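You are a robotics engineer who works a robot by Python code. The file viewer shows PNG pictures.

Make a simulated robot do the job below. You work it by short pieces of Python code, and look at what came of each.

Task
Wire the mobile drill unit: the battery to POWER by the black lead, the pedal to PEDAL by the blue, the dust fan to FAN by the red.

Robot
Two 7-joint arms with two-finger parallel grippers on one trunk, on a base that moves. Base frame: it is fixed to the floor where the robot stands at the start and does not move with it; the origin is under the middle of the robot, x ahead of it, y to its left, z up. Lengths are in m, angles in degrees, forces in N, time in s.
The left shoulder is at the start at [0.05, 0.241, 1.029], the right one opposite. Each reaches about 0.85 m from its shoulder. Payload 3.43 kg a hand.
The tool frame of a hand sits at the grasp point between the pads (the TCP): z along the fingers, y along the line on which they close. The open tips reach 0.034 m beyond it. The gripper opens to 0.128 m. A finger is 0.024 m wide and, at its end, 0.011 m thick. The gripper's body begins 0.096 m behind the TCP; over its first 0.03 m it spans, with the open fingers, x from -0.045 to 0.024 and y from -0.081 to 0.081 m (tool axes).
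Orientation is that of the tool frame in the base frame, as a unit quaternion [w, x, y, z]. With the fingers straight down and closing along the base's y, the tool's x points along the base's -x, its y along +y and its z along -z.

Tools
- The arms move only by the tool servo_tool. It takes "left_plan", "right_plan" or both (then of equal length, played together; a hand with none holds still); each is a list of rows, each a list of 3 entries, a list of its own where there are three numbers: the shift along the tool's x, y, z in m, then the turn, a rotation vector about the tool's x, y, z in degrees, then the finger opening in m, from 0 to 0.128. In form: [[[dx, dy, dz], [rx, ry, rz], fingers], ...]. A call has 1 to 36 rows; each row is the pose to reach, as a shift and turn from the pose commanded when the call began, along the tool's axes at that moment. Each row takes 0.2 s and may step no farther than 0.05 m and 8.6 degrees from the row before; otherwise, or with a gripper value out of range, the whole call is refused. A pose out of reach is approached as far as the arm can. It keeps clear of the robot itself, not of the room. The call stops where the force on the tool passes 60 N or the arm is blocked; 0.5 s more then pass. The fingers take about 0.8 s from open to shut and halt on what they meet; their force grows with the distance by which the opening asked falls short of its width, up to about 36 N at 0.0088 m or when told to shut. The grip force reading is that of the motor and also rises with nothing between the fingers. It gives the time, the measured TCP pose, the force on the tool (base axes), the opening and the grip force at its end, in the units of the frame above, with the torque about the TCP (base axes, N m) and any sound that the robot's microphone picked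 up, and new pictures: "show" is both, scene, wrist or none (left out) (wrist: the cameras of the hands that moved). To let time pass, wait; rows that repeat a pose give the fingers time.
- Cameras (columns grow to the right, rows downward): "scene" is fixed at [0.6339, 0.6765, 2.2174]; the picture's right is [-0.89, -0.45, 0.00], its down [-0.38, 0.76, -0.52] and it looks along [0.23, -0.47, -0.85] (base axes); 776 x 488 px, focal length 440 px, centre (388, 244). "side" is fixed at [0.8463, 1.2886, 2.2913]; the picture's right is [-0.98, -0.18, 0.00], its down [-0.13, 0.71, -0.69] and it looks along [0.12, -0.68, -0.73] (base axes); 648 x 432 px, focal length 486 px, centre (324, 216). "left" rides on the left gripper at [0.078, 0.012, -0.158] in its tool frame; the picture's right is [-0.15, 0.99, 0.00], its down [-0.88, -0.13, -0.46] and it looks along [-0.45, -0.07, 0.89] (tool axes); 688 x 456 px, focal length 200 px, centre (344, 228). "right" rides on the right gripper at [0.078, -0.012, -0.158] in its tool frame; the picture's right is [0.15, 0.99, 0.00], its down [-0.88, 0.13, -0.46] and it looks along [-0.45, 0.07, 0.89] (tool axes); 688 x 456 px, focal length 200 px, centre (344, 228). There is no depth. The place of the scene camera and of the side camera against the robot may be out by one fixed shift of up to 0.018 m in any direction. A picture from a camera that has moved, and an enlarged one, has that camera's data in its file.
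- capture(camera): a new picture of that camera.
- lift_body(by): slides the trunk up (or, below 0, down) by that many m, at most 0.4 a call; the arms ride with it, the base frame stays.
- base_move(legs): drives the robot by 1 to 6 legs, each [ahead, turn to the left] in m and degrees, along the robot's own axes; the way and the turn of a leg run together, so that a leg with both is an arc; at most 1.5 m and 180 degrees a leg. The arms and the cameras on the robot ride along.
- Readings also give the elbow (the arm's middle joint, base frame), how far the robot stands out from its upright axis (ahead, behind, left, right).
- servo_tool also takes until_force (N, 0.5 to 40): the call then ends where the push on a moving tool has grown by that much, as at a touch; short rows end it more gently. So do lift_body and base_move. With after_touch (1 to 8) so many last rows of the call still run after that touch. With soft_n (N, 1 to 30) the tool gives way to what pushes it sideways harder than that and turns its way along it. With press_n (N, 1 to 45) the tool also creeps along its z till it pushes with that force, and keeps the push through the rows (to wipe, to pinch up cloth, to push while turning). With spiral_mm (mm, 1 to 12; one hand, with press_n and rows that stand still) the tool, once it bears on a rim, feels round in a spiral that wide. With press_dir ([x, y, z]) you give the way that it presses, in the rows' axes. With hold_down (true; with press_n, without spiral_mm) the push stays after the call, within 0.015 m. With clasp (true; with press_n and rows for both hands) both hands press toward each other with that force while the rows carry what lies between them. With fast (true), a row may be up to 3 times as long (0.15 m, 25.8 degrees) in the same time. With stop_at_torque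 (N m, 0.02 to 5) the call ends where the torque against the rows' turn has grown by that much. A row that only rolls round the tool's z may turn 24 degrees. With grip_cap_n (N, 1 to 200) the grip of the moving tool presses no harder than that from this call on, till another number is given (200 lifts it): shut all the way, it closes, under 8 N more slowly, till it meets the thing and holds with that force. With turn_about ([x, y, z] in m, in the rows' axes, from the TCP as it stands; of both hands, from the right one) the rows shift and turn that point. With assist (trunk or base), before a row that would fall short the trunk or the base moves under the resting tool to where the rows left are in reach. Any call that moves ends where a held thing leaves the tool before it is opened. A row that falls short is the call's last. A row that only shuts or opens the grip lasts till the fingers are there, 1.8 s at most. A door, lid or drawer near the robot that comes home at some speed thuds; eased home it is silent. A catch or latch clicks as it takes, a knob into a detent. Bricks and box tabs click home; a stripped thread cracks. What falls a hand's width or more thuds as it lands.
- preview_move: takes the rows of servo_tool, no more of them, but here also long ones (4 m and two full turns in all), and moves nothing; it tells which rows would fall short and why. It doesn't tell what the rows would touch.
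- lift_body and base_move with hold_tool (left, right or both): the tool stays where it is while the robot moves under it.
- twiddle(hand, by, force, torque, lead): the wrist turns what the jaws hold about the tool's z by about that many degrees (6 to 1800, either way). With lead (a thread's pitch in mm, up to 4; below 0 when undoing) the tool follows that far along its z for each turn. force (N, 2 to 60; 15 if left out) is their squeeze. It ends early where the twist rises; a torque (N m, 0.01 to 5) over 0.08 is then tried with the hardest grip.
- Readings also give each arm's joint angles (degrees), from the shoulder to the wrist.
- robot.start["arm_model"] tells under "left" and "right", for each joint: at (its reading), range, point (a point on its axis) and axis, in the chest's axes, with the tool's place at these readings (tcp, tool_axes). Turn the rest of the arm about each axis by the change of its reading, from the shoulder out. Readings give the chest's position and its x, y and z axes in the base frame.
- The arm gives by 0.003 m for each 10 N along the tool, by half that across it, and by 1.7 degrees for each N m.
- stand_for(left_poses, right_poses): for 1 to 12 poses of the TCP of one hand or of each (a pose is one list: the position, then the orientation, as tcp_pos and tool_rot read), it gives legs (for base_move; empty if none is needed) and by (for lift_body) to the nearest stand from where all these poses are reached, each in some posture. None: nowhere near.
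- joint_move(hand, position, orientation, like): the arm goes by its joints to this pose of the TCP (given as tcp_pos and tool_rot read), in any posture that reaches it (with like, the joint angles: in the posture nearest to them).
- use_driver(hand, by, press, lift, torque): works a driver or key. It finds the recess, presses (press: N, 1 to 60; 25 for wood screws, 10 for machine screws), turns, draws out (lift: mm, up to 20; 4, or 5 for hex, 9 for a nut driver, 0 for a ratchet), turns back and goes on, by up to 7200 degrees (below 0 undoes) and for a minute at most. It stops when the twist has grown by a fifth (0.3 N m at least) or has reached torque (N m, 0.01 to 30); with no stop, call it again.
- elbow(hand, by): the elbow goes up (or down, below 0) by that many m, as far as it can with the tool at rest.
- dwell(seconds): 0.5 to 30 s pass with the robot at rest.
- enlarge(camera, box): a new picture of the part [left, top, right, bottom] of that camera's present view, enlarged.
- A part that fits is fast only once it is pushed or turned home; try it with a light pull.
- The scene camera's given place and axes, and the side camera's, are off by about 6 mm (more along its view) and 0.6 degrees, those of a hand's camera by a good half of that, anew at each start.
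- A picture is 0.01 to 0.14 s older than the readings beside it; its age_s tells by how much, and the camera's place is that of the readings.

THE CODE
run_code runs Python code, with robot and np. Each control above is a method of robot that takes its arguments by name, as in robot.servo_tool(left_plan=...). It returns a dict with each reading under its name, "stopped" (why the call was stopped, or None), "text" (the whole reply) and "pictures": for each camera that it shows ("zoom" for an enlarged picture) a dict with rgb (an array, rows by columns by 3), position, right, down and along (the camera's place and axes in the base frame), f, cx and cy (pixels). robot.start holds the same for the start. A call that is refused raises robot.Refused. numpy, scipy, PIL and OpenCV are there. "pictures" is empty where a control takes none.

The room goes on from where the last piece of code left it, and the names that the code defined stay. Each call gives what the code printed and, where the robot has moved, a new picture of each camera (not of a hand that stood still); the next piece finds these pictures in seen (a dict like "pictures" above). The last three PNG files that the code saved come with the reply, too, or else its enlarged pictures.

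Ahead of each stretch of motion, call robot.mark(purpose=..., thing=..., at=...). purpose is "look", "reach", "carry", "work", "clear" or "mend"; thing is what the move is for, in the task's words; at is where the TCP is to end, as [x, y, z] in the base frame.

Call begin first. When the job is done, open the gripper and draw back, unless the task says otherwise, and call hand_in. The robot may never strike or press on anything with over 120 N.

Request:
begin()

```text
The code runs in /workdir/runs/start0.
clock: 0.0
left_tcp_pos: [0.4282, 0.2141, 0.9801]
left_tool_rot: [0.001, -0.001, 1.0, 0.0]
left_wrist_force: [-0.8, 0.1, 0.3]
left_wrist_torque: [0.0, -0.02, 0.0]
left_gripper_width: 0.128
left_finger_force: 0.0
left_joint angles: [101.7, 43.4, -70.5, 100.0, 104.3, -115.2, 61.3]
left_elbow: [0.2811, 0.4389, 1.0813]
right_tcp_pos: [0.2881, -0.1, 1.0663]
right_tool_rot: [0.001, 0.001, 1.0, 0.0]
right_wrist_force: [0.4, 0.7, 0.1]
right_wrist_torque: [0.02, 0.02, 0.02]
right_gripper_width: 0.1279
right_finger_force: 0.0
right_joint angles: [116.5, 27.2, -63.5, 108.5, -51.7, 115.2, -84.0]
right_elbow: [0.3029, -0.3637, 1.1601]
trunk travel left (down, up): [-0.2, 0.201]
robot x, y, heading: [0.0001, -0.0024, -0.4]
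stands out: [0.474, 0.28, 0.51, 0.434]
chest position: [-0.0002, -0.0006, 1.0279]
chest axes: [[1.0, 0.0, 0.0], [0.0, 1.0, 0.0], [0.0, 0.0, 1.0]]
at 0 s; pictures: scene, right, left, side
```

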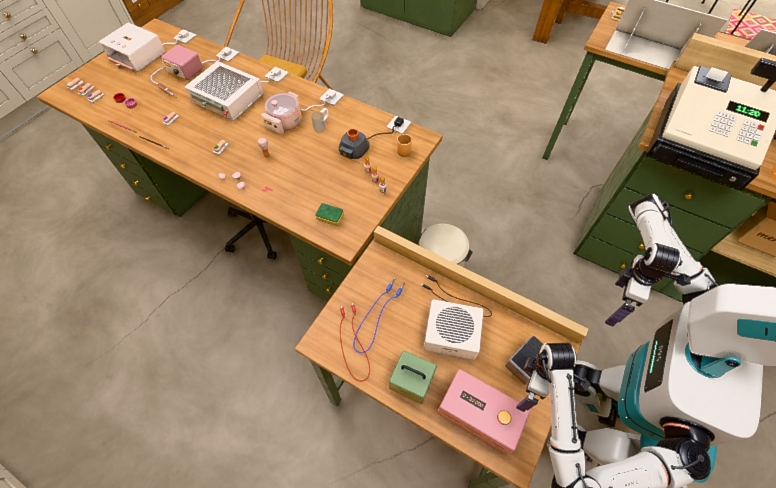

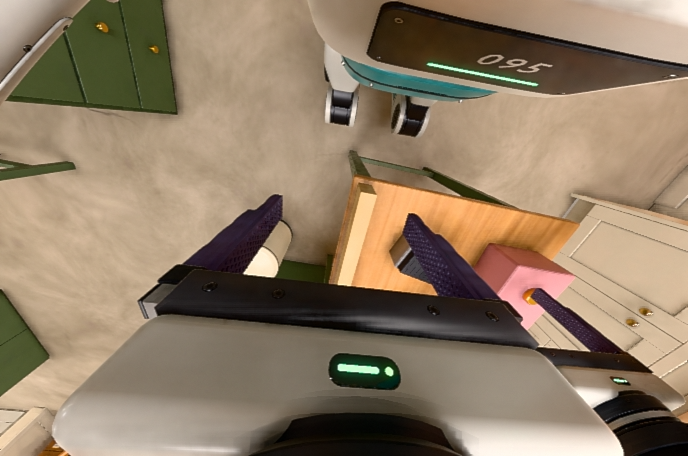

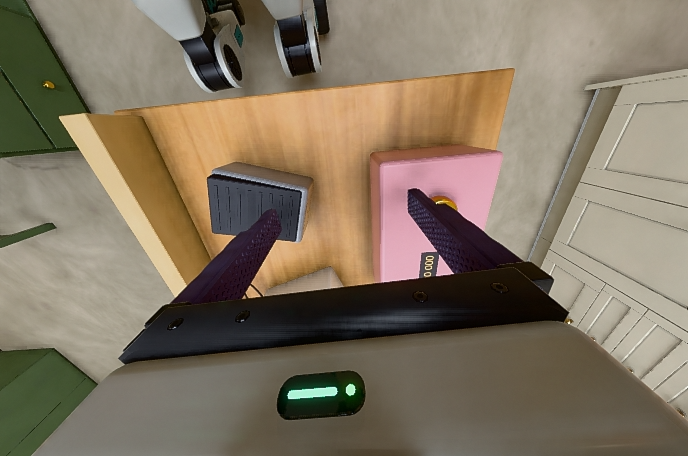

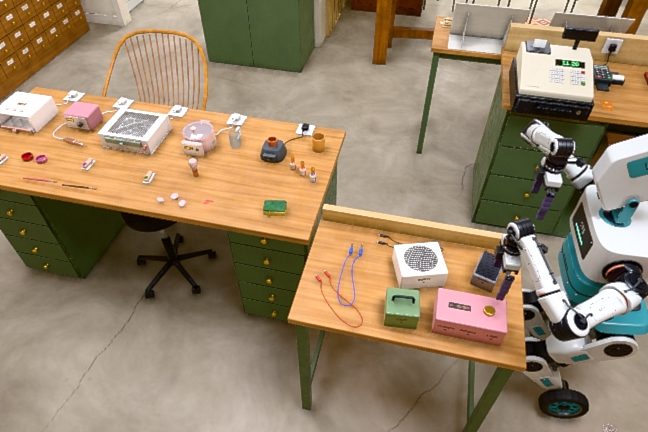

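```python
from PIL import Image
import json
print(robot.start.keys())
for k,v in robot.start['pictures'].items():
    print(k,{a:b for a,b in v.items() if a!='rgb'})
print(robot.start['arm_model'])
def save(p,name): Image.fromarray(np.asarray(p['rgb']).astype('uint8')).save(name)
z1=robot.enlarge(camera='side',box=[370,230,530,360])['pictures']['zoom'];save(z1,'z1.png')
z2=robot.enlarge(camera='scene',box=[380,290,570,470])['pictures']['zoom'];save(z2,'z2.png')
z3=robot.enlarge(camera='scene',box=[320,260,500,400])['pictures']['zoom'];save(z3,'z3.png')
print({a:b for a,b in z1.items() if a!='rgb'}, z1['rgb'].shape)
```

```text
dict_keys(['stopped', 'text', 'clock', 'left_tcp_pos', 'left_tool_rot', 'left_wrist_force', 'left_wrist_torque', 'left_gripper_width', 'left_finger_force', 'left_joint angles', 'left_elbow', 'right_tcp_pos', 'right_tool_rot', 'right_wrist_force', 'right_wrist_torque', 'right_gripper_width', 'right_finger_force', 'right_joint angles', 'right_elbow', 'trunk travel left (down, up)', 'robot x, y, heading', 'stands out', 'chest position', 'chest axes', 'pictures', 'arm_model'])
scene {'position': array([0.6339, 0.6765, 2.2174]), 'right': array([-0.8944, -0.4473,  0.    ]), 'down': array([-0.3811,  0.762 , -0.5235]), 'along': array([ 0.2342, -0.4683, -0.852 ]), 'f': 440.0, 'cx': 388.0, 'cy': 244.0, 'age_s': 0.124}
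right {'position': array([ 0.2114, -0.1124,  1.2252]), 'right': array([-0.1447,  0.9895,  0.0018]), 'down': array([0.8816, 0.1281, 0.4543]), 'along': array([ 0.4493,  0.0674, -0.8909]), 'f': 200.0, 'cx': 344.0, 'cy': 228.0, 'age_s': 0.099}
left {'position': array([0.3501, 0.2254, 1.1375]), 'right': array([1.466e-01, 9.892e-01, 1.000e-04]), 'down': array([ 0.8798, -0.1305,  0.457 ]), 'along': array([ 0.4521, -0.0669, -0.8895]), 'f': 200.0, 'cx': 344.0, 'cy': 228.0, 'age_s': 0.109}
side {'position': array([0.8463, 1.2886, 2.2913]), 'right': array([-0.9845, -0.1754,  0.    ]), 'down': array([-0.1273,  0.7146, -0.6879]), 'along': array([ 0.1207, -0.6772, -0.7259]), 'f': 485.6, 'cx': 324.0, 'cy': 216.0, 'age_s': 0.124}
{'left': {'at': [101.68, 43.42, -70.49, 100.01, 104.35, -115.17, 61.34], 'range': [[-66.0, 170.0], [-23.0, 147.0], [-147.0, 147.0], [2.0, 144.0], [-164.0, 164.0], [-115.0, 115.0], [-172.0, 172.0]], 'point': [[0.05, 0.1768, 0.0], [0.05, 0.2412, 0.0], [0.1161, 0.3051, 0.0137], [0.2818, 0.4406, 0.0547], [0.3395, 0.3755, 0.1001], [0.4282, 0.2136, 0.1869], [0.4282, 0.2136, 0.1319]], 'axis': [[0.0, -1.0, 0.0], [-0.2024, 0.0, 0.9793], [-0.7113, -0.6874, -0.147], [0.4156, -0.2426, -0.8766], [-0.4347, 0.7936, -0.4257], [-0.877, -0.4805, -0.0001], [-0.0003, 0.0003, 1.0]], 'slides': [False, False, False, False, False, False, False], 'tcp': [0.4283, 0.2135, -0.0491], 'tool_axes': [[-1.0, -0.001, -0.0003], [-0.001, 1.0, -0.0003], [0.0003, -0.0003, -1.0]]}, 'right': {'at': [116.52, 27.23, -63.51, 108.53, -51.66, 115.16, -84.0], 'range': [[-66.0, 170.0], [-23.0, 147.0], [-147.0, 147.0], [2.0, 144.0], [-164.0, 164.0], [-115.0, 115.0], [-172.0, 172.0]], 'point': [[0.05, -0.1767, 0.0], [0.05, -0.2411, 0.0], [0.124, -0.2837, 0.0369], [0.3, -0.3671, 0.1347], [0.3071, -0.2843, 0.1868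], [0.2879, -0.1007, 0.2736], [0.2879, -0.1007, 0.2186]], 'axis': [[0.0, -1.0, 0.0], [0.4464, 0.0, -0.8948], [0.7956, -0.4576, 0.397], [-0.5822, -0.3965, 0.7098], [-0.0941, 0.9, 0.4256], [-0.9946, -0.1041, 0.0001], [-0.0002, 0.0004, -1.0]], 'slides': [False, False, False, False, False, False, False], 'tcp': [0.2879, -0.1006, 0.0376], 'tool_axes': [[-1.0, 0.0005, 0.0002], [0.0005, 1.0, 0.0004], [-0.0002, 0.0004, -1.0]]}}
{'position': array([0.8463, 1.2886, 2.2913]), 'right': array([-0.9845, -0.1754,  0.    ]), 'down': array([-0.1273,  0.7146, -0.6879]), 'along': array([ 0.1207, -0.6772, -0.7259]), 'f': 1613.8, 'cx': -94.7, 'cy': -46.5, 'age_s': 0.124} (432, 648, 3)
at 0 s; pictures: z1.png, z2.png, z3.png
```

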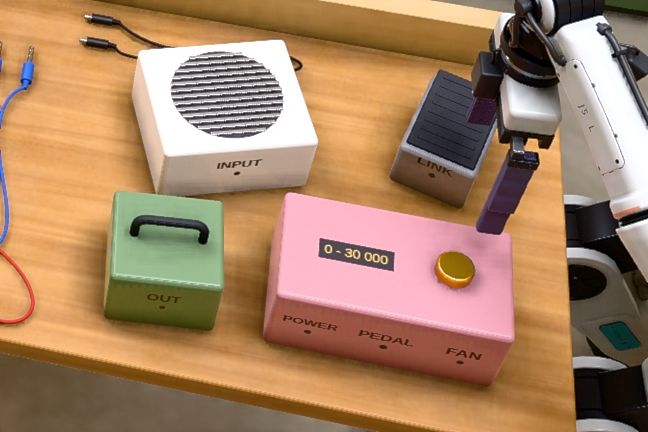

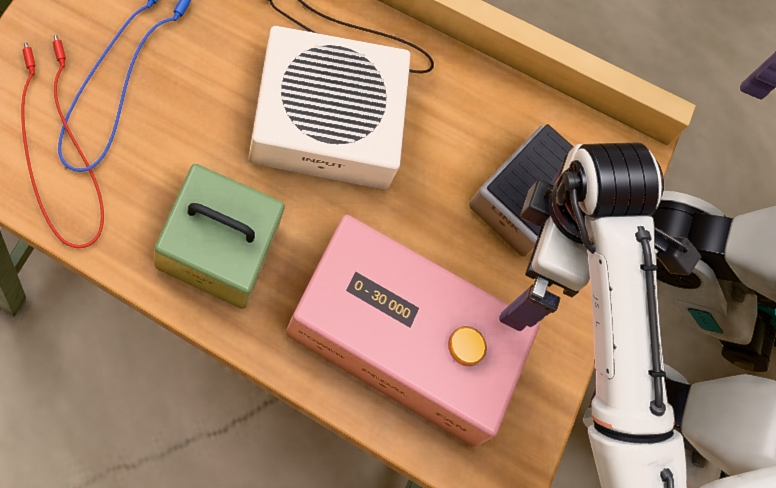

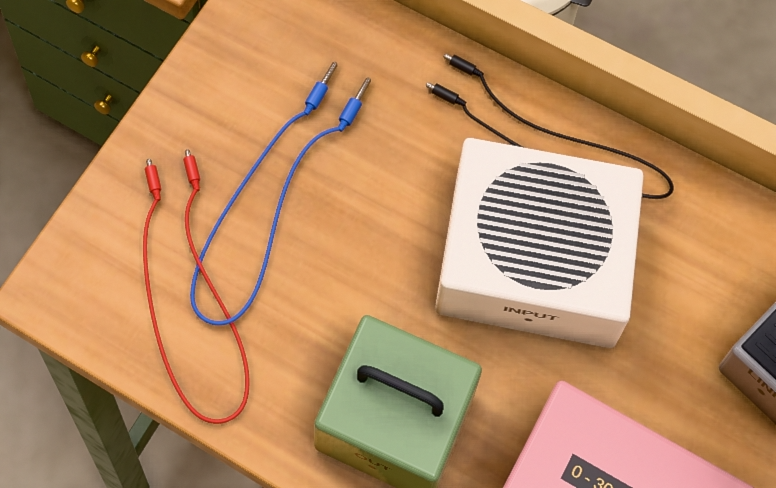

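```python
Z={}
def zoom(cam,box,name):
    p=robot.enlarge(camera=cam,box=box)['pictures']['zoom']; save(p,name+'.png'); Z[name]=p; return p
zoom('side',[420,275,528,347],'s_unit')
zoom('side',[365,262,473,334],'s_bat')
zoom('side',[305,228,413,300],'s_plugs')
```

```text
at 0 s; pictures: s_unit.png, s_bat.png, s_plugs.png
```

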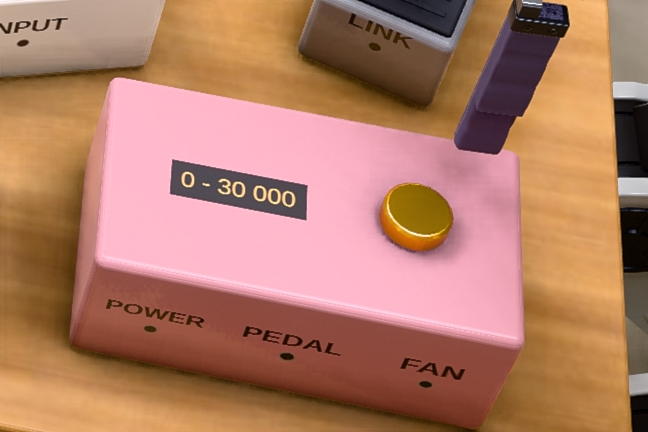

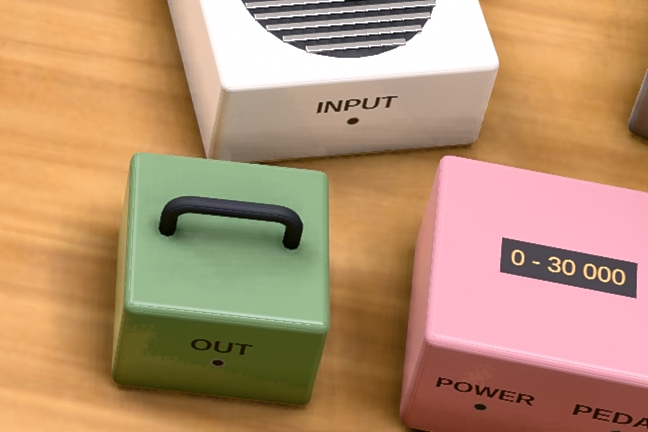

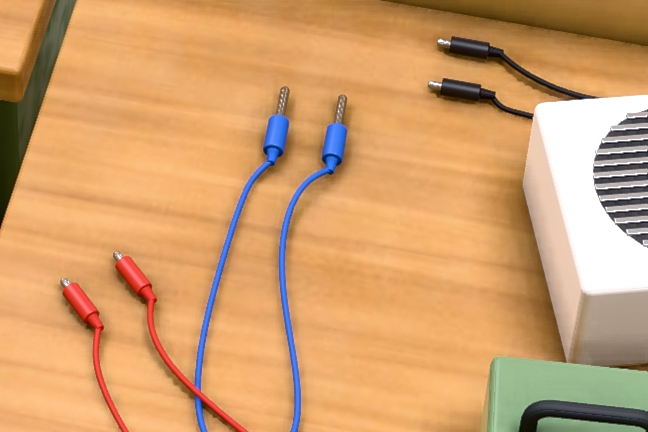

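```python
zoom('scene',[420,365,550,460],'c_unit')
zoom('scene',[380,320,510,405],'c_bat')
zoom('scene',[325,262,455,344],'c_plugs')
```

```text
at 0 s; pictures: c_unit.png, c_bat.png, c_plugs.png
```

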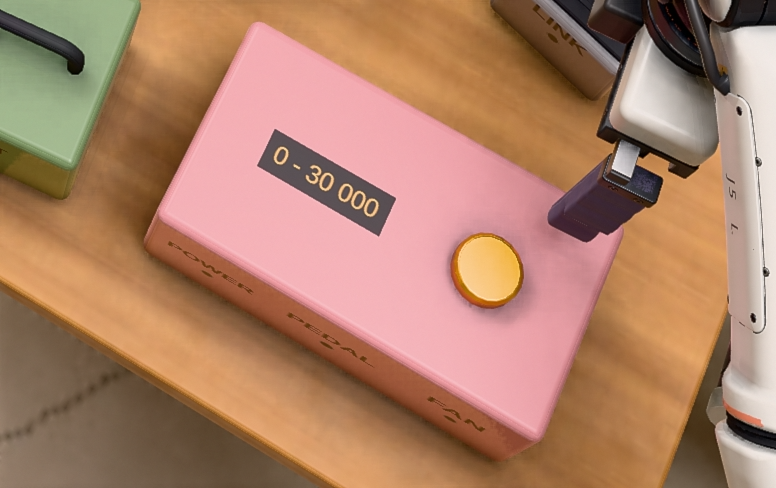

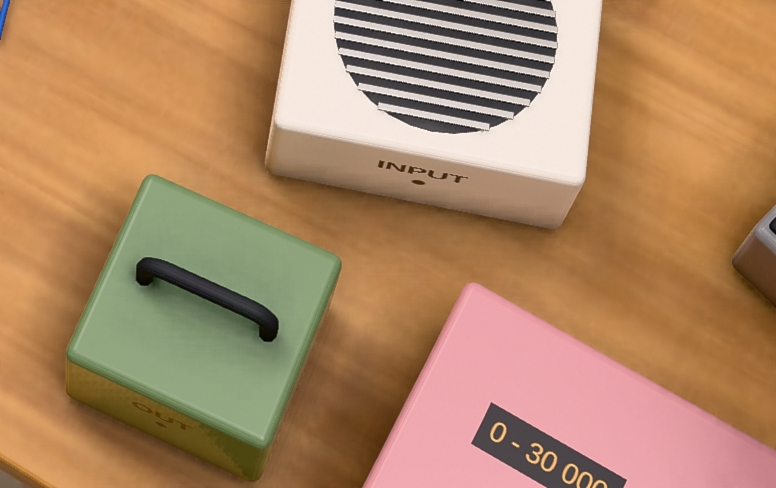

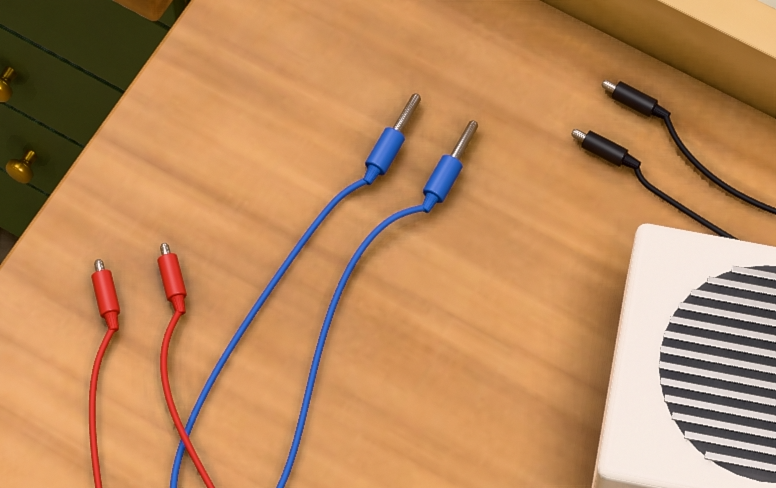

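```python
np.set_printoptions(precision=4,suppress=True,linewidth=160)
def ray(p,uv):
    d=p['along']+p['right']*(uv[0]-p['cx'])/p['f']+p['down']*(uv[1]-p['cy'])/p['f']
    return np.array(p['position'],float),d/np.linalg.norm(d)
def tri(*obs):
    A=np.zeros((3,3));b=np.zeros(3);R=[]
    for p,uv in obs:
        o,d=ray(p,uv);M=np.eye(3)-np.outer(d,d);A+=M;b+=M@o;R.append((o,M))
    x=np.linalg.solve(A,b)
    return x,[round(float(np.linalg.norm(M@(x-o)))*1000,1) for o,M in R]
def onz(p,uv,z):
    o,d=ray(p,uv);return o+d*(z-o[2])/d[2]
def proj(p,x):
    v=np.array(x)-p['position'];w=v@p['along']
    return np.array([p['cx']+p['f']*(v@p['right'])/w,p['cy']+p['f']*(v@p['down'])/w])
SP=robot.start['pictures']
pts={
'POWER':(('s_unit',(150,329)),('c_unit',(207,273))),
'PEDAL':(('s_unit',(287,356)),('c_unit',(327,345))),
'FAN':(('s_unit',(425.5,384)),('c_unit',(450,419))),
'LINK':(('s_unit',(374.5,46.5)),('c_unit',(553,38))),
'OUT':(('s_bat',(218,363)),('c_bat',(161,424))),
'INPUT':(('s_bat',(352.5,121)),('c_bat',(418.5,182))),
'unit_tfl':(('s_unit',(97,262)),('c_unit',(160,217))),
'unit_tfr':(('s_unit',(522,346)),('c_unit',(538,441))),
'unit_tbl':(('s_unit',(113,79)),('c_unit',(256,23))),
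'unit_bfr':(('s_unit',(480,429)),('c_unit',(498,461))),
'unit_bfl':(('s_unit',(71,346)),('c_unit',(145,248))),
'knob':(('s_unit',(417,209)),('c_unit',(491,268))),
'bat_tfl':(('s_bat',(126,309)),('c_bat',(69,356))),
'bat_tfr':(('s_bat',(328,329)),('c_bat',(265,447))),
'bat_tbl':(('s_bat',(133,154)),('c_bat',(149,175))),
'bat_tbr':(('s_bat',(327,173)),('c_bat',(341,260))),
'bat_bfr':(('s_bat',(308,405)),('c_bat',(256,481))),
'fan_tfl':(('s_bat',(222,90)),('c_bat',(275,126))),
'fan_tfr':(('s_bat',(497,66)),('c_bat',(584,183))),
'fan_bfr':(('s_bat',(476,143)),('c_bat',(559,228))),
'fan_bfl':(('s_bat',(208,160)),('c_bat',(267,173))),
'blue1tip':(('s_plugs',(285,87)),('c_plugs',(418,94))),
'blue1f':(('s_plugs',(280,118)),('c_plugs',(395,132))),
'blue1r':(('s_plugs',(274,150)),('c_plugs',(376,168))),
'blue2tip':(('s_plugs',(343,95)),('c_plugs',(475,121))),
'blue2f':(('s_plugs',(338,127)),('c_plugs',(453,159))),
'blue2r':(('s_plugs',(332,160)),('c_plugs',(434,195))),
'red1tip':(('s_plugs',(63,279)),('c_plugs',(98,260))),
'red1f':(('s_plugs',(69,287)),('c_plugs',(101,273))),
'red1r':(('s_plugs',(90,316)),('c_plugs',(109,314))),
'red2tip':(('s_plugs',(115,252)),('c_plugs',(164,243))),
'red2f':(('s_plugs',(122,260)),('c_plugs',(167,256))),
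'red2r':(('s_plugs',(143,288)),('c_plugs',(176,296))),
'blk1tip':(('s_plugs',(438,42)),('c_plugs',(603,85))),
'blk1f':(('s_plugs',(451,44)),('c_plugs',(616,91))),
'blk1r':(('s_plugs',(489,50)),('c_plugs',(655,108))),
'blk2tip':(('s_plugs',(429,85)),('c_plugs',(572,133))),
'blk2f':(('s_plugs',(442,87)),('c_plugs',(586,140))),
'blk2r':(('s_plugs',(480,93)),('c_plugs',(625,157))),
}
P={}
for k,v in pts.items():
    x,e=tri(*[(Z[n],uv) for n,uv in v]);P[k]=x;print(k,x,e)
for k,a,b in [('t_far_front',(288,319),(296,348)),('t_near_front',(526,368),(524,490)),('rail_far',(323,205),(377,227)),('big_corner',(308,241),(351,262))]:
    print(k,tri((SP['side'],a),(SP['scene'],b)))
zoom('side',[440,225,548,297],'s_ped');zoom('scene',[470,305,600,387],'c_ped');zoom('side',[270,180,600,400],'s_tab')
```

```text
POWER [0.5839 0.3712 0.8174] [6.1, 6.1]
PEDAL [0.508  0.3775 0.8215] [6.5, 6.5]
FAN [0.4327 0.3837 0.825 ] [6.7, 6.7]
LINK [0.4474 0.1491 0.8188] [8.1, 8.1]
OUT [0.7332 0.3655 0.812 ] [5.6, 5.6]
INPUT [0.6611 0.1783 0.8097] [7.1, 7.1]
unit_tfl [0.622  0.3663 0.8694] [6.7, 6.7]
unit_tfr [0.3947 0.3842 0.8791] [6.6, 6.6]
unit_tbl [0.6144 0.2378 0.867 ] [7.1, 7.1]
unit_bfr [0.3949 0.3852 0.7897] [5.9, 5.9]
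unit_bfl [0.6218 0.3659 0.7773] [6.6, 6.6]
knob [0.4485 0.3141 0.891 ] [7.7, 7.7]
bat_tfl [0.7899 0.364  0.8508] [6.0, 6.0]
bat_tfr [0.6768 0.3624 0.8597] [5.6, 5.6]
bat_tbl [0.7948 0.2552 0.849 ] [6.4, 6.4]
bat_tbr [0.6808 0.2536 0.8565] [6.4, 6.4]
bat_bfr [0.6764 0.3616 0.7755] [5.8, 5.8]
fan_tfl [0.7447 0.1975 0.8473] [7.2, 7.2]
fan_tfr [0.5795 0.1523 0.8511] [8.0, 8.0]
fan_bfr [0.579  0.1545 0.7739] [7.4, 7.4]
fan_bfl [0.7439 0.2008 0.7774] [8.5, 8.5]
blue1tip [ 0.9522 -0.0082  0.7595] [7.1, 7.1]
blue1f [0.9516 0.0249 0.7659] [6.8, 6.8]
blue1r [0.9519 0.0507 0.7627] [6.8, 6.8]
blue2tip [ 0.9118 -0.0059  0.7622] [7.2, 7.2]
blue2f [0.9118 0.0252 0.7653] [6.8, 6.8]
blue2r [0.9126 0.0501 0.7601] [6.7, 6.7]
red1tip [1.0729 0.1804 0.7625] [5.6, 5.6]
red1f [1.0672 0.1871 0.7637] [6.1, 6.1]
red1r [1.0495 0.2083 0.7653] [6.0, 6.0]
red2tip [1.0433 0.1525 0.7616] [5.9, 5.9]
red2f [1.0372 0.1598 0.7638] [6.1, 6.1]
red2r [1.0198 0.1803 0.7649] [6.2, 6.2]
blk1tip [ 0.8517 -0.064   0.7634] [8.0, 8.0]
blk1f [ 0.8427 -0.0637  0.7636] [8.0, 8.0]
blk1r [ 0.8163 -0.0642  0.7621] [7.8, 7.8]
blk2tip [ 0.8546 -0.025   0.7626] [7.2, 7.2]
blk2f [ 0.8453 -0.0246  0.7626] [7.6, 7.6]
blk2r [ 0.8192 -0.0255  0.7608] [7.5, 7.5]
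t_far_front (array([1.1383, 0.3807, 0.7434]), [4.2, 4.2])
t_near_front (array([0.3194, 0.4508, 0.7923]), [3.4, 3.4])
rail_far (array([ 1.1014, -0.1527,  0.8079]), [7.9, 7.9])
big_corner (array([ 1.1402, -0.0063,  0.7324]), [6.8, 6.8])
at 0 s; pictures: s_ped.png, c_ped.png, s_tab.png
```

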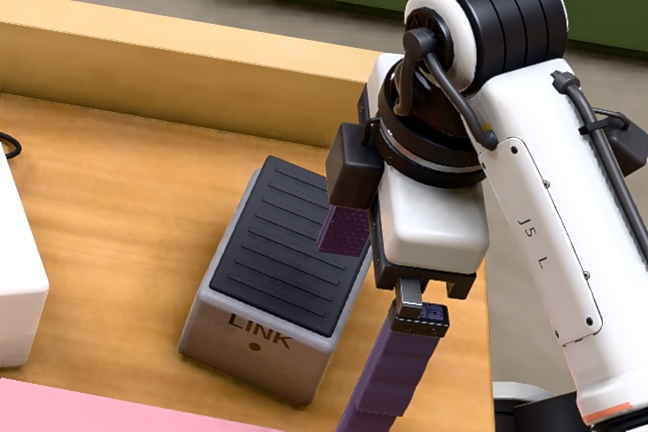

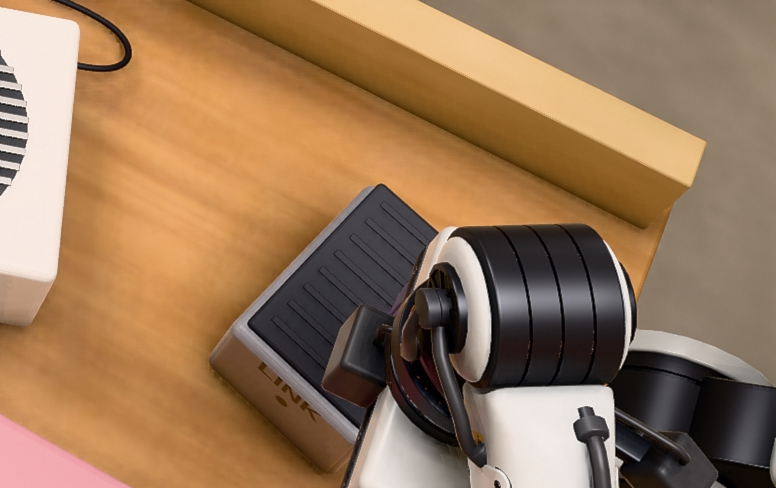

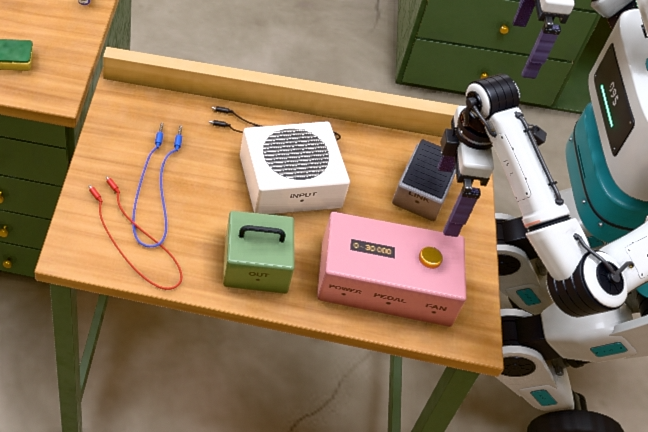

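```python
zoom('side',[488,150,648,430],'s_rob');zoom('scene',[330,310,400,390],'c_cross');zoom('side',[310,270,380,335],'s_cross')
for n,uv in [('cab corner',(595,88)),('cab2',(530,262))]:
    print(n,onz(SP['left'],uv,0))
print('cab right cam',onz(SP['right'],(571,197),0))
for n,uv in [('stool',(444,245))]: print(n,onz(SP['scene'],uv,0.45))
for uv in [(575,252),(680,300),(0,470),(200,487),(400,487),(330,404),(545,158)]: print(uv,onz(SP['scene'],uv,0))
for uv in [(307,408),(470,431),(563,415),(0,431),(648,431)]: print('side',uv,onz(SP['side'],uv,0))
```

```text
cab corner [0.3691 1.4162 0.    ]
cab2 [1.3843 1.3897 0.    ]
cab right cam [0.401  1.3827 0.    ]
stool [ 0.8814 -0.4079  0.45  ]
(575, 252) [ 0.2405 -0.9825  0.    ]
(680, 300) [-0.3506 -0.9363  0.    ]
(0, 470) [2.2702 1.3047 0.    ]
(200, 487) [1.4226 0.9556 0.    ]
(400, 487) [0.6326 0.5606 0.    ]
(330, 404) [1.0881 0.3952 0.    ]
(545, 158) [ 0.603  -1.6212  0.    ]
side (307, 408) [1.087  0.3965 0.    ]
side (470, 431) [0.3312 0.3691 0.    ]
side (563, 415) [-0.0995  0.2185  0.    ]
side (0, 431) [2.45   0.7465 0.    ]
side (648, 431) [-0.4712  0.2261  0.    ]
at 0 s; pictures: s_rob.png, c_cross.png, s_cross.png
```

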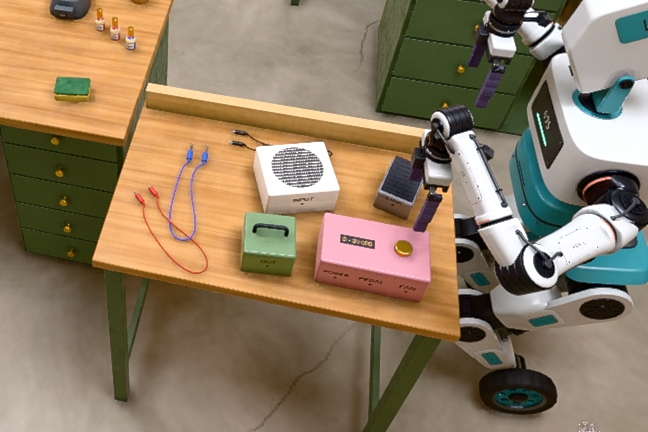

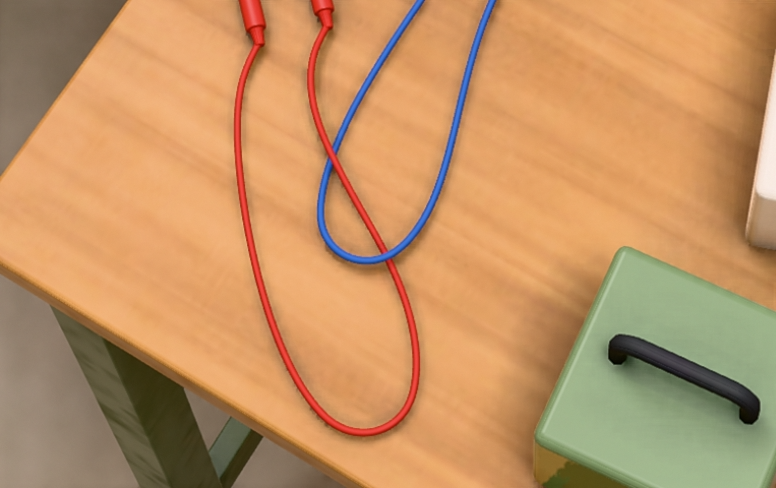

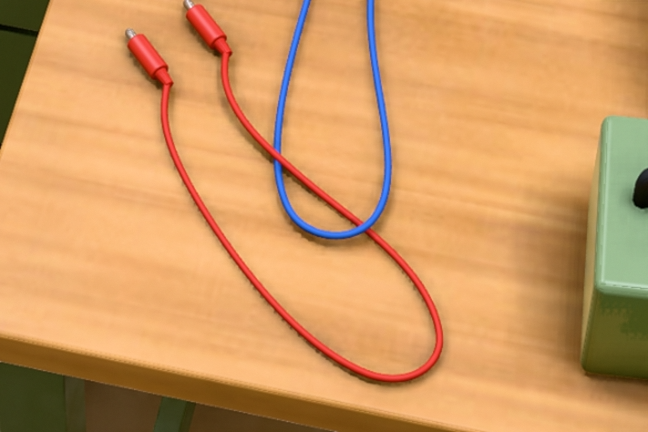

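```python
from scipy.spatial.transform import Rotation as Rot
print('knee R',tri((SP['right'],(340,125)),(SP['left'],(218,90))))
print('knee L',tri((SP['right'],(409,136)),(SP['left'],(298,76))))
print('table near corner',tri((SP['right'],(579,222)),(SP['left'],(514,69))))
print('table near corner side/left',tri((SP['side'],(526,368)),(SP['left'],(514,69))))
print('unit tfr',tri((SP['right'],(574,274)),(SP['left'],(502,153))))
print('unit tbr',tri((SP['right'],(516,261)),(SP['left'],(381,162))))
print('display',tri((SP['side'],(579,228)),(SP['scene'],(657,352))))
print('waist front',tri((SP['side'],(560,255)),(SP['scene'],(620,398))))
def q_of(R): 
    q=Rot.from_matrix(R).as_quat(); return [float(q[3]),float(q[0]),float(q[1]),float(q[2])]
def R_of(q): return Rot.from_quat([q[1],q[2],q[3],q[0]]).as_matrix()
def toolR(a,tilt=0):
    # a: horizontal direction the plug tip points to; fingers lean toward the tip by tilt
    a=np.array([a[0],a[1],0.]);a/=np.linalg.norm(a);t=np.radians(tilt)
    z=np.array([0,0,-1.])*np.cos(t)+a*np.sin(t); x=-a*np.cos(t)+np.array([0,0,-1.])*np.sin(t)
    return np.column_stack([x,np.cross(z,x),z])
def pose(p,a,tilt): return [float(v) for v in p]+q_of(toolR(a,tilt))
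print(toolR([1,0],0),toolR([1,0],20))
for tilt in (0,20):
  for nm,L,Rr in [('blk',[pose([0.825,-0.064,0.795],[1,0],tilt)],None),('blk2',[pose([0.825,-0.025,0.795],[1,0],tilt)],None),('blk2R',None,[pose([0.825,-0.025,0.795],[1,0],tilt)]),
    ('blk+out',[pose([0.825,-0.064,0.795],[1,0],tilt),pose([0.733,0.40,0.84],[0,-1],tilt)],None),
    ('red',[pose([1.05,0.2,0.795],[.63,-.77],tilt),pose([0.65,0.21,0.84],[.26,-.96],tilt),pose([0.433,0.42,0.84],[0,-1],tilt)],None)]:
    try:
        r=robot.stand_for(left_poses=L) if L else robot.stand_for(right_poses=Rr)
        print(tilt,nm,r['text'])
    except Exception as e: print(nm,e)
```

```text
knee R (array([ 0.2082, -0.1245,  0.4367]), [2.1, 2.1])
knee L (array([0.2105, 0.1182, 0.4548]), [1.5, 1.5])
table near corner (array([0.3225, 0.4463, 0.8174]), [4.6, 4.6])
table near corner side/left (array([0.3221, 0.4572, 0.8043]), [4.8, 4.8])
unit tfr (array([0.4047, 0.3887, 0.9082]), [3.6, 3.6])
unit tbr (array([0.3952, 0.2605, 0.9025]), [2.6, 2.6])
display (array([ 0.145 , -0.0084,  1.0092]), [11.2, 11.2])
waist front (array([0.2489, 0.1912, 1.0754]), [23.3, 23.3])
[[-1.  0.  0.]
 [ 0.  1.  0.]
 [-0.  0. -1.]] [[-0.9397  0.      0.342 ]
 [ 0.      1.      0.    ]
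 [-0.342   0.     -0.9397]]
0 blk legs: [[0.0, -51.3], [0.4802, 0.0], [0.0, 51.3]]
by: 0.0
0 blk2 legs: [[0.0, -51.3], [0.4802, 0.0], [0.0, 51.3]]
by: 0.0
0 blk2R legs: [[0.0, 41.6], [0.9031, 0.0], [0.0, -41.6]]
by: 0.0
0 blk+out legs: None
by: None
0 red legs: [[0.0, 55.0], [0.9155, 0.0], [0.0, -145.0]]
by: 0.0
20 blk legs: [[0.0, -59.0], [0.4373, 0.0], [0.0, 59.0]]
by: 0.0
20 blk2 legs: [[0.0, -59.0], [0.4373, 0.0], [0.0, 59.0]]
by: 0.0
20 blk2R legs: [[0.0, 60.0]]
by: 0.0
20 blk+out legs: [[0.0, -90.0], [-0.225, 0.0]]
by: 0.0
20 red legs: [[0.0, 55.0], [0.9155, 0.0], [0.0, -145.0]]
by: 0.1
at 0 s; pictures: scene, side
```

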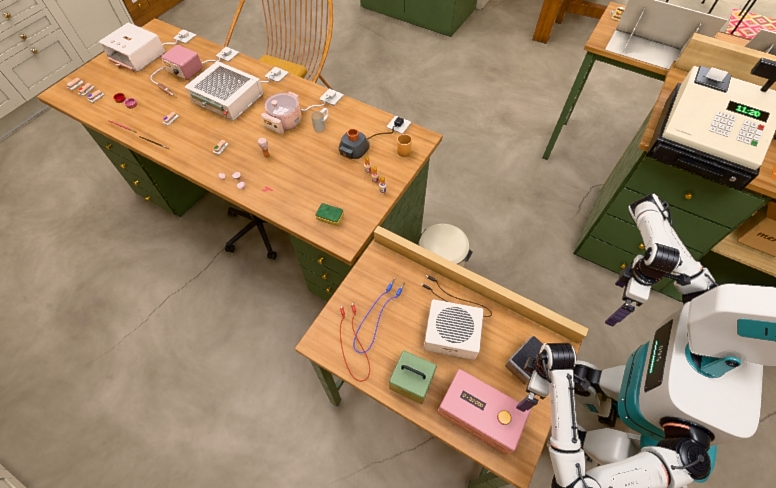

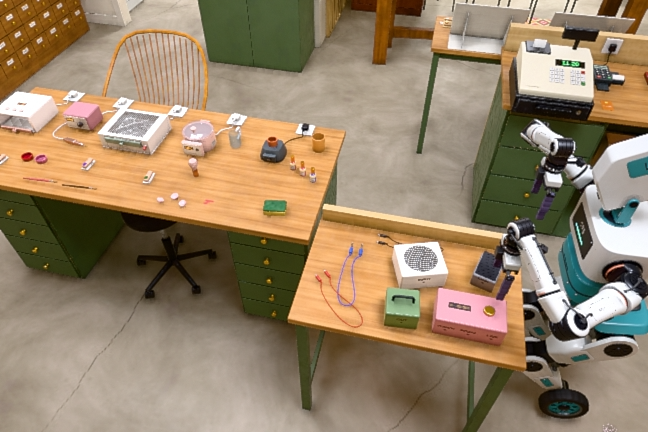

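```python
zoom('left',[355,120,535,300],'l_unit');zoom('left',[180,140,360,300],'l_ped');zoom('right',[460,190,610,330],'r_unit')
```

```text
at 0 s; pictures: l_unit.png, l_ped.png, r_unit.png
```

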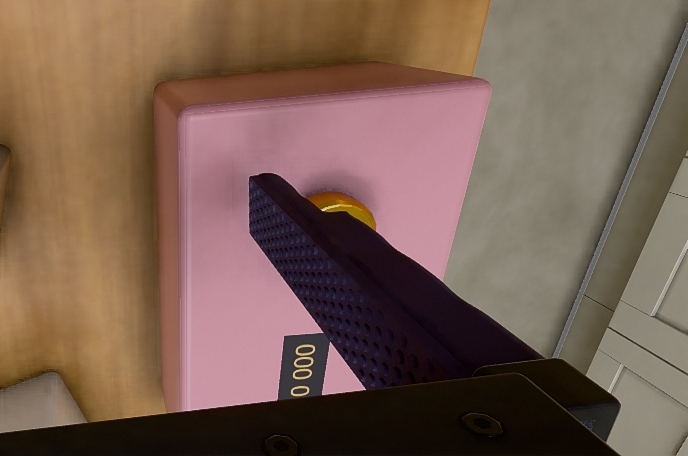

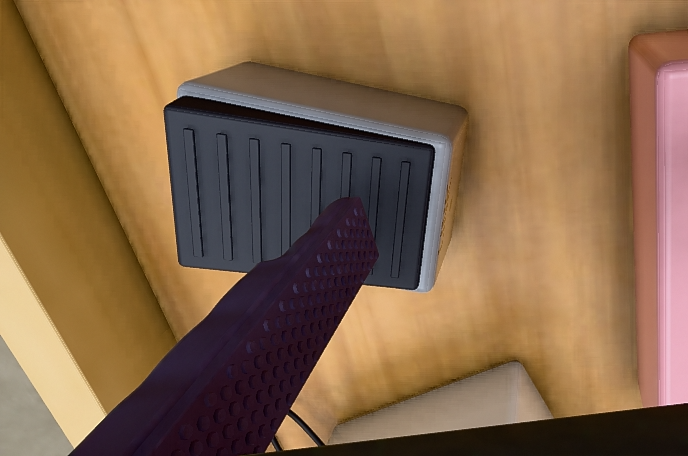

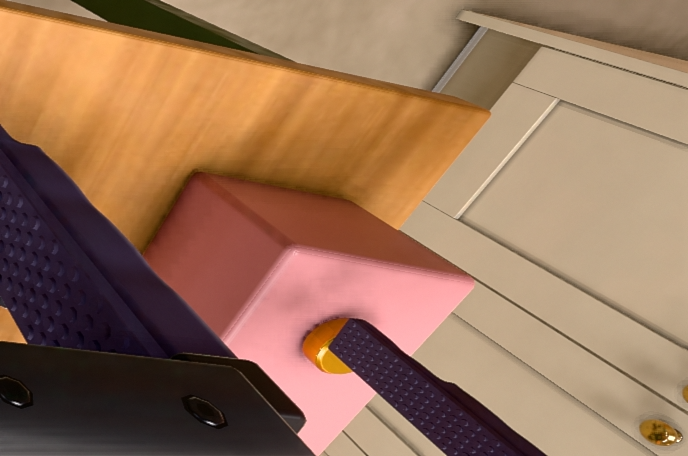

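```python
zoom('left',[440,40,555,116],'l_corner');zoom('left',[50,90,165,166],'l_rail');zoom('right',[335,165,450,285],'r_rail')
```

```text
at 0 s; pictures: l_corner.png, l_rail.png, r_rail.png
```

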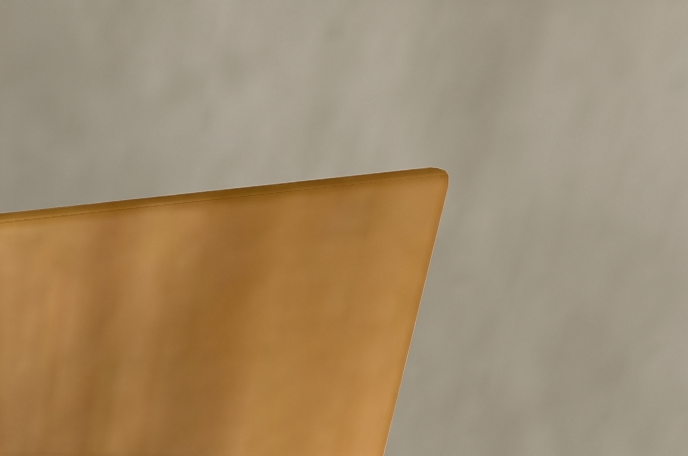

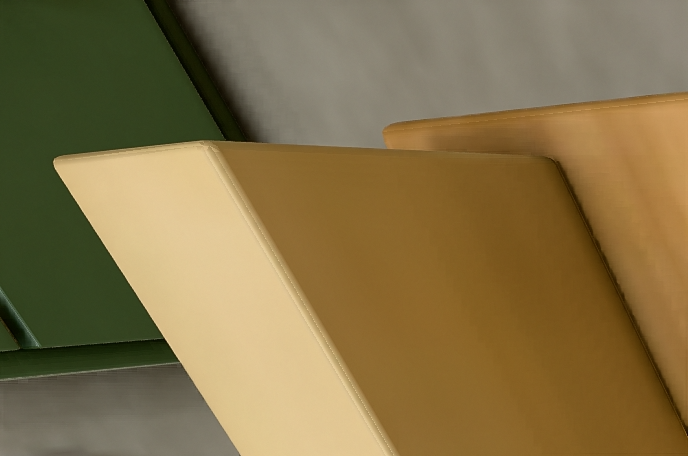

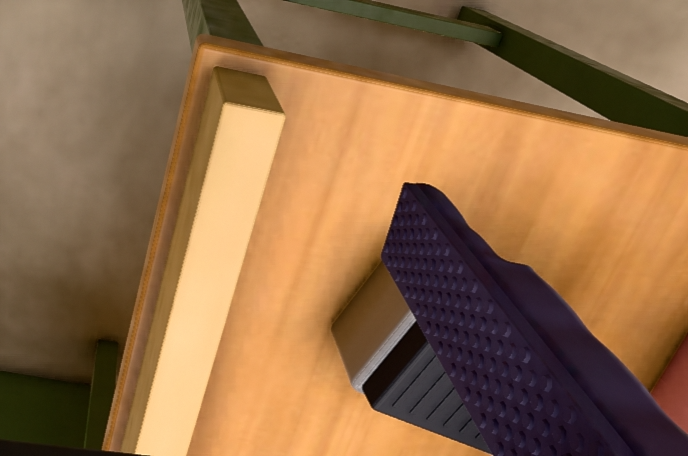

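```python
zoom('scene',[580,270,710,352],'c_rf');zoom('side',[495,170,603,242],'s_rf');zoom('side',[460,320,568,392],'s_corner')
```

```text
at 0 s; pictures: c_rf.png, s_rf.png, s_corner.png
```

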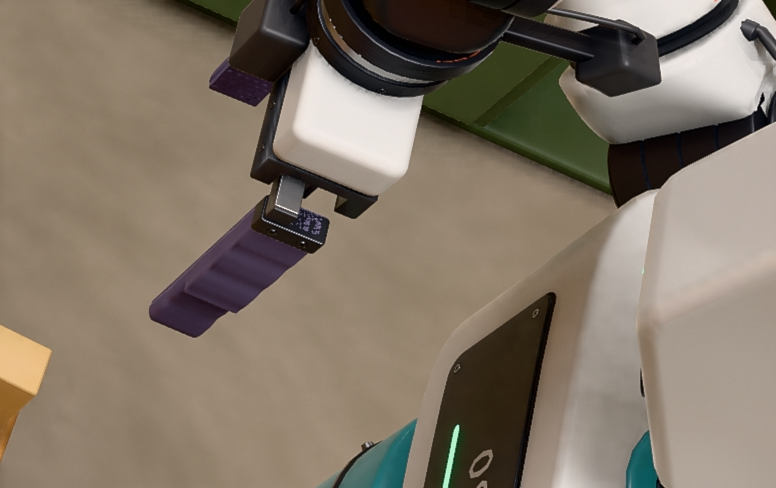

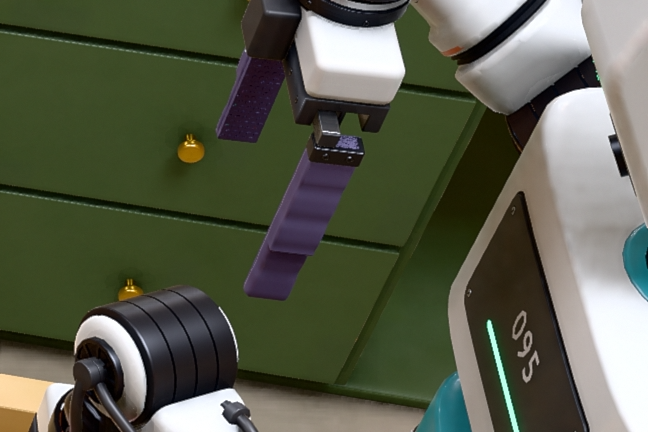

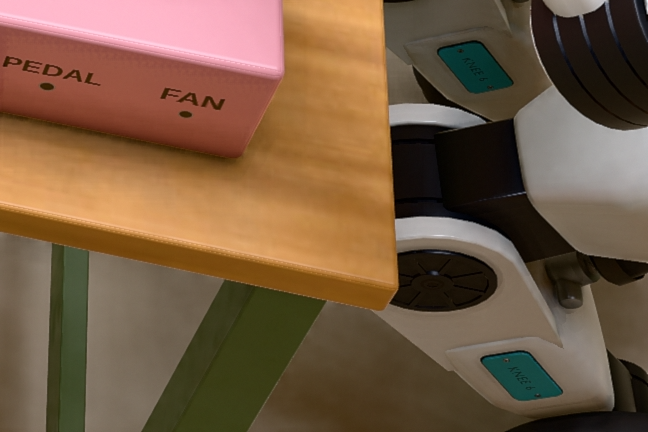

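```python
from scipy.optimize import least_squares
zoom('right',[215,175,330,251],'r_f')
CAM={n:{'s':'side','c':'scene','l':'left','r':'right'}[n[0]] for n in Z}
def fix(p,c):
    B=np.column_stack([p['right'],p['down'],p['along']]);u,_,vt=np.linalg.svd(B);B=u@vt
    B2=B@Rot.from_rotvec(c[3:6]).as_matrix()
    q=dict(p);q['position']=p['position']+B@c[:3];q['right'],q['down'],q['along']=B2.T;return q
S0=robot.start
def tool2w(r,h,v): return np.array(r[h+'_tcp_pos'])+R_of(r[h+'_tool_rot'])@np.array(v)
for n,h in [('l_unit','left'),('l_ped','left'),('r_rail','right'),('r_f','right'),('s_rf','right'),('c_rf','right'),('s_unit','left'),('c_unit','left'),('s_ped','left'),('r_unit','left')]:
    print(n,[proj(Z[n],tool2w(S0,h,[sx*.012,sy*.064,.034])).round(0).tolist() for sy in(1,-1) for sx in (1,-1)])
```

```text
l_unit [[247.0, 180.0], [248.0, 237.0], [-72.0, 226.0], [-56.0, 278.0]]
l_ped [[734.0, 146.0], [734.0, 209.0], [375.0, 197.0], [393.0, 256.0]]
r_rail [[403.0, 163.0], [378.0, 241.0], [-74.0, 96.0], [-75.0, 181.0]]
r_f [[1154.0, 198.0], [1116.0, 321.0], [404.0, 92.0], [402.0, 225.0]]
s_rf [[301.0, 263.0], [260.0, 258.0], [275.0, 118.0], [235.0, 113.0]]
c_rf [[186.0, 290.0], [136.0, 269.0], [240.0, 76.0], [192.0, 57.0]]
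s_unit [[512.0, 113.0], [467.0, 107.0], [495.0, -68.0], [452.0, -74.0]]
c_unit [[581.0, 204.0], [539.0, 183.0], [650.0, -8.0], [609.0, -26.0]]
s_ped [[392.0, 413.0], [347.0, 407.0], [375.0, 232.0], [332.0, 226.0]]
r_unit [[354.0, 308.0], [330.0, 339.0], [139.0, 283.0], [121.0, 316.0]]
at 0 s; pictures: r_f.png
```

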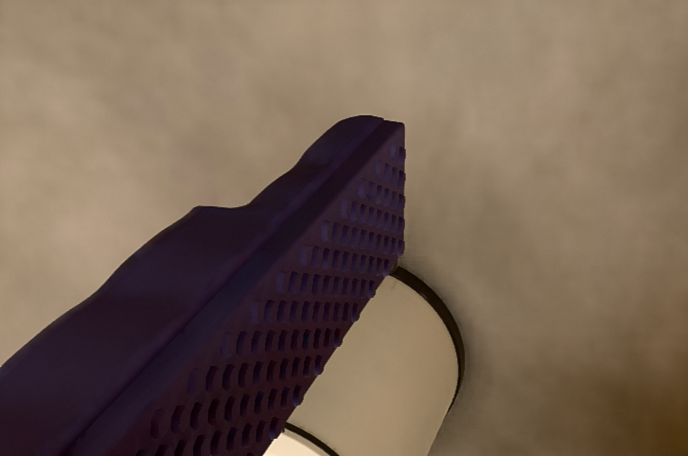

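```python
Z.update({'S':SP['side'],'C':SP['scene']})
CAM={n:{'s':'side','c':'scene','l':'left','r':'right'}[n[0].lower()] for n in Z}
obs={k:list(v) for k,v in pts.items()}
obs['unit_tfr']+=[('l_unit',(491,82)),('r_unit',(474,280))]
obs['unit_tbr']=[('l_unit',(181,110)),('r_unit',(293,247)),('s_unit',(518,153)),('c_unit',(622,231))]
obs['unit_bfr']+=[('l_unit',(378,62)),('r_unit',(351,201))]
obs['unit_bbr']=[('l_unit',(156,83)),('r_unit',(198,172))]
obs['tcorner']=[('l_corner',(448,176)),('r_unit',(490,113)),('s_corner',(397,289))]
obs['tcorner_back']=[('l_rail',(385,131)),('r_rail',(200,42))]
obs['rail_tf']=[('l_rail',(209,143)),('r_rail',(284,115)),('c_ped',(690,185))]
obs['rail_tb']=[('l_rail',(53,159)),('r_rail',(224,102)),('c_ped',(705,143))]
obs['rail_bf']=[('l_rail',(554,159)),('r_rail',(265,76)),('c_ped',(646,227))]
obs['ped_plate_bl']=[('l_ped',(179,265)),('s_ped',(269,156)),('c_ped',(381,184))]
obs['ped_plate_fl']=[('l_ped',(417,289)),('s_ped',(210,287)),('c_ped',(248,322))]
obs['ped_plate_fr']=[('l_ped',(434,148)),('s_ped',(331,336))]
obs['ped_bfr']=[('l_ped',(468,108)),('s_ped',(307,407)),('c_ped',(328,473))]
obs['ped_bfl']=[('s_ped',(179,350)),('c_ped',(210,363))]
obs['ped_bbr']=[('l_ped',(247,62)),('r_rail',(332,327))]
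obs['fan_bfr']+=[('l_ped',(517,360))]
obs['disp_fr']=[('l_unit',(328,333)),('s_unit',(305,220)),('c_unit',(380,236))]
obs['disp_br']=[('l_unit',(284,336)),('s_unit',(308,186)),('c_unit',(396,198))]
obs['disp_fl']=[('s_unit',(170,194)),('c_unit',(257,166))]
obs['disp_bl']=[('s_unit',(173,160)),('c_unit',(275,129))]
known=[('l_unit',(249,177),'left',(.012,.064,.034)),('l_unit',(249,233),'left',(-.012,.064,.034)),
('l_ped',(359,198),'left',(.012,-.064,.034)),('l_ped',(379,257),'left',(-.012,-.064,.034)),
('r_rail',(404,184),'right',(.012,.064,.034)),('r_rail',(382,257),'right',(-.012,.064,.034)),
('r_f',(404,123),'right',(.012,-.064,.034)),('r_f',(405,252),'right',(-.012,-.064,.034)),
('r_unit',(350,319),'left',(.012,.064,.034)),('r_unit',(328,348),'left',(-.012,.064,.034)),
('s_rf',(256,142),'right',(.012,-.064,.034)),('s_rf',(216,137),'right',(-.012,-.064,.034)),
('c_rf',(256,106),'right',(.012,-.064,.034)),('c_rf',(209,86),'right',(-.012,-.064,.034)),
('s_ped',(361,256),'left',(.012,-.064,.034)),('s_ped',(317,251),'left',(-.012,-.064,.034))]
levels=[['POWER','PEDAL','FAN'],['unit_tfl','unit_tfr','unit_tbl','unit_tbr'],['disp_fr','disp_br','disp_fl','disp_bl'],['bat_tfl','bat_tfr','bat_tbl','bat_tbr'],['fan_tfl','fan_tfr'],
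 ['unit_bfr','unit_bfl','unit_bbr','bat_bfr','fan_bfr','fan_bfl','tcorner','tcorner_back','rail_bf','ped_bfr','ped_bfl','ped_bbr'],[k for k in pts if k[:3] in('blu','red','blk')],['rail_tf','rail_tb']]
names=list(obs);cams=['scene','side','left','right']
x0=np.concatenate([np.zeros(24+3)]+[tri(*[(Z[n],uv) for n,uv in obs[k]])[0] for k in names])
def res(x):
    C={c:x[6*i:6*i+6] for i,c in enumerate(cams)};sh=x[24:27];X={k:x[27+3*i:30+3*i] for i,k in enumerate(names)}
    F={}
    for n in Z:
        F[n]=fix(Z[n],C[CAM[n]])
        if CAM[n] in('scene','side'):F[n]['position']=F[n]['position']+sh
    r=[]
    for k in names:
        for n,uv in obs[k]:
            d=np.linalg.norm(X[k]-F[n]['position']);r+=list((proj(F[n],X[k])-uv)/F[n]['f']*d/0.0012)
    for n,uv,h,v in known:
        w=tool2w(S0,h,v);d=np.linalg.norm(w-F[n]['position']);r+=list((proj(F[n],w)-uv)/F[n]['f']*d/(0.0006 if CAM[n]==h else 0.0012))
    for L in levels:
        z=np.array([X[k][2] for k in L]);r+=list((z-z.mean())/0.0015)
    for c in cams:
        s=1 if c in('scene','side') else .55
        r+=list(C[c][:3]/(np.array([.004,.004,.008])*s))+list(C[c][3:]/np.radians(.45*s))
    r+=list(sh/0.01)
    return np.array(r)
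sol=least_squares(res,x0,loss='soft_l1');x=sol.x
CAL={c:x[6*i:6*i+6].copy() for i,c in enumerate(cams)};SH=x[24:27].copy()
for c in cams:print(c,CAL[c][:3]*1000,np.degrees(CAL[c][3:]))
print(SH,np.sqrt(np.mean(sol.fun**2)),np.abs(sol.fun).max())
P={k:x[27+3*i:30+3*i].copy() for i,k in enumerate(names)}
for k in names:print(k,P[k])
def cal(p,cam):
    q=fix(p,CAL[cam])
    if cam in('scene','side'):q['position']=q['position']+SH
    return q
```

```text
scene [-1.6009 -1.2147 -3.6977] [ 0.2022 -0.4072 -0.2138]
side [ 1.5225 -0.0544  1.7035] [0.3256 0.242  0.2742]
left [2.4183 0.211  8.8908] [ 0.1591 -0.0091  0.1182]
right [-1.5453 -3.5057  0.2883] [ 0.4194  0.3356 -0.0223]
[ 0.0015 -0.0026  0.0088] 3.7630261334311057 71.0205194621054
POWER [0.5909 0.3763 0.8582]
PEDAL [0.5158 0.3809 0.8583]
FAN [0.4412 0.3858 0.8584]
LINK [0.4568 0.1577 0.8587]
OUT [0.7372 0.3726 0.8579]
INPUT [0.6668 0.1906 0.8581]
unit_tfl [0.6281 0.372  0.9102]
unit_tfr [0.4032 0.386  0.9103]
unit_tbl [0.6208 0.2471 0.9103]
unit_bfr [0.403  0.3864 0.8218]
unit_bfl [0.6282 0.3716 0.8207]
knob [0.4568 0.3181 0.9252]
bat_tfl [0.7923 0.3728 0.8997]
bat_tfr [0.6818 0.3679 0.9003]
bat_tbl [0.7971 0.2675 0.8999]
bat_tbr [0.6858 0.2627 0.9003]
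bat_bfr [0.6817 0.3681 0.8208]
fan_tfl [0.7483 0.2103 0.8963]
fan_tfr [0.5868 0.1641 0.8962]
fan_bfr [0.587  0.1666 0.8217]
fan_bfl [0.748  0.2097 0.8212]
blue1tip [0.9486 0.0191 0.827 ]
blue1f [0.9488 0.0476 0.8275]
blue1r [0.9487 0.0742 0.8271]
blue2tip [0.9099 0.0198 0.8271]
blue2f [0.9103 0.0483 0.8273]
blue2r [0.9105 0.0749 0.8268]
red1tip [1.0657 0.1998 0.827 ]
red1f [1.0604 0.2058 0.8271]
red1r [1.0436 0.2256 0.8271]
red2tip [1.037  0.1732 0.8269]
red2f [1.0314 0.1793 0.8271]
red2r [1.0147 0.1987 0.8271]
blk1tip [ 0.8519 -0.0371  0.8272]
blk1f [ 0.8432 -0.0369  0.8272]
blk1r [ 0.8176 -0.0366  0.827 ]
blk2tip [0.8547 0.0011 0.8271]
blk2f [0.8457 0.0015 0.827 ]
blk2r [0.8204 0.0016 0.8268]
unit_tbr [0.3954 0.261  0.9104]
unit_bbr [0.395  0.2613 0.8229]
tcorner [0.3239 0.4482 0.8169]
tcorner_back [ 0.2917 -0.077   0.8175]
rail_tf [ 0.3031 -0.0401  0.8878]
rail_tb [ 0.3013 -0.0683  0.8882]
rail_bf [ 0.3029 -0.0401  0.8203]
ped_plate_bl [0.4516 0.0401 0.901 ]
ped_plate_fl [0.4886 0.1375 0.8856]
ped_plate_fr [0.4193 0.1642 0.8869]
ped_bfr [0.418  0.1696 0.8213]
ped_bfl [0.493  0.1405 0.8213]
ped_bbr [0.4459 0.0338 0.8209]
disp_fr [0.5154 0.327  0.9134]
disp_br [0.5138 0.3044 0.9137]
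disp_fl [0.5897 0.3229 0.9135]
disp_bl [0.588  0.2995 0.9134]
at 0 s; pictures: none, as the robot has not moved
```

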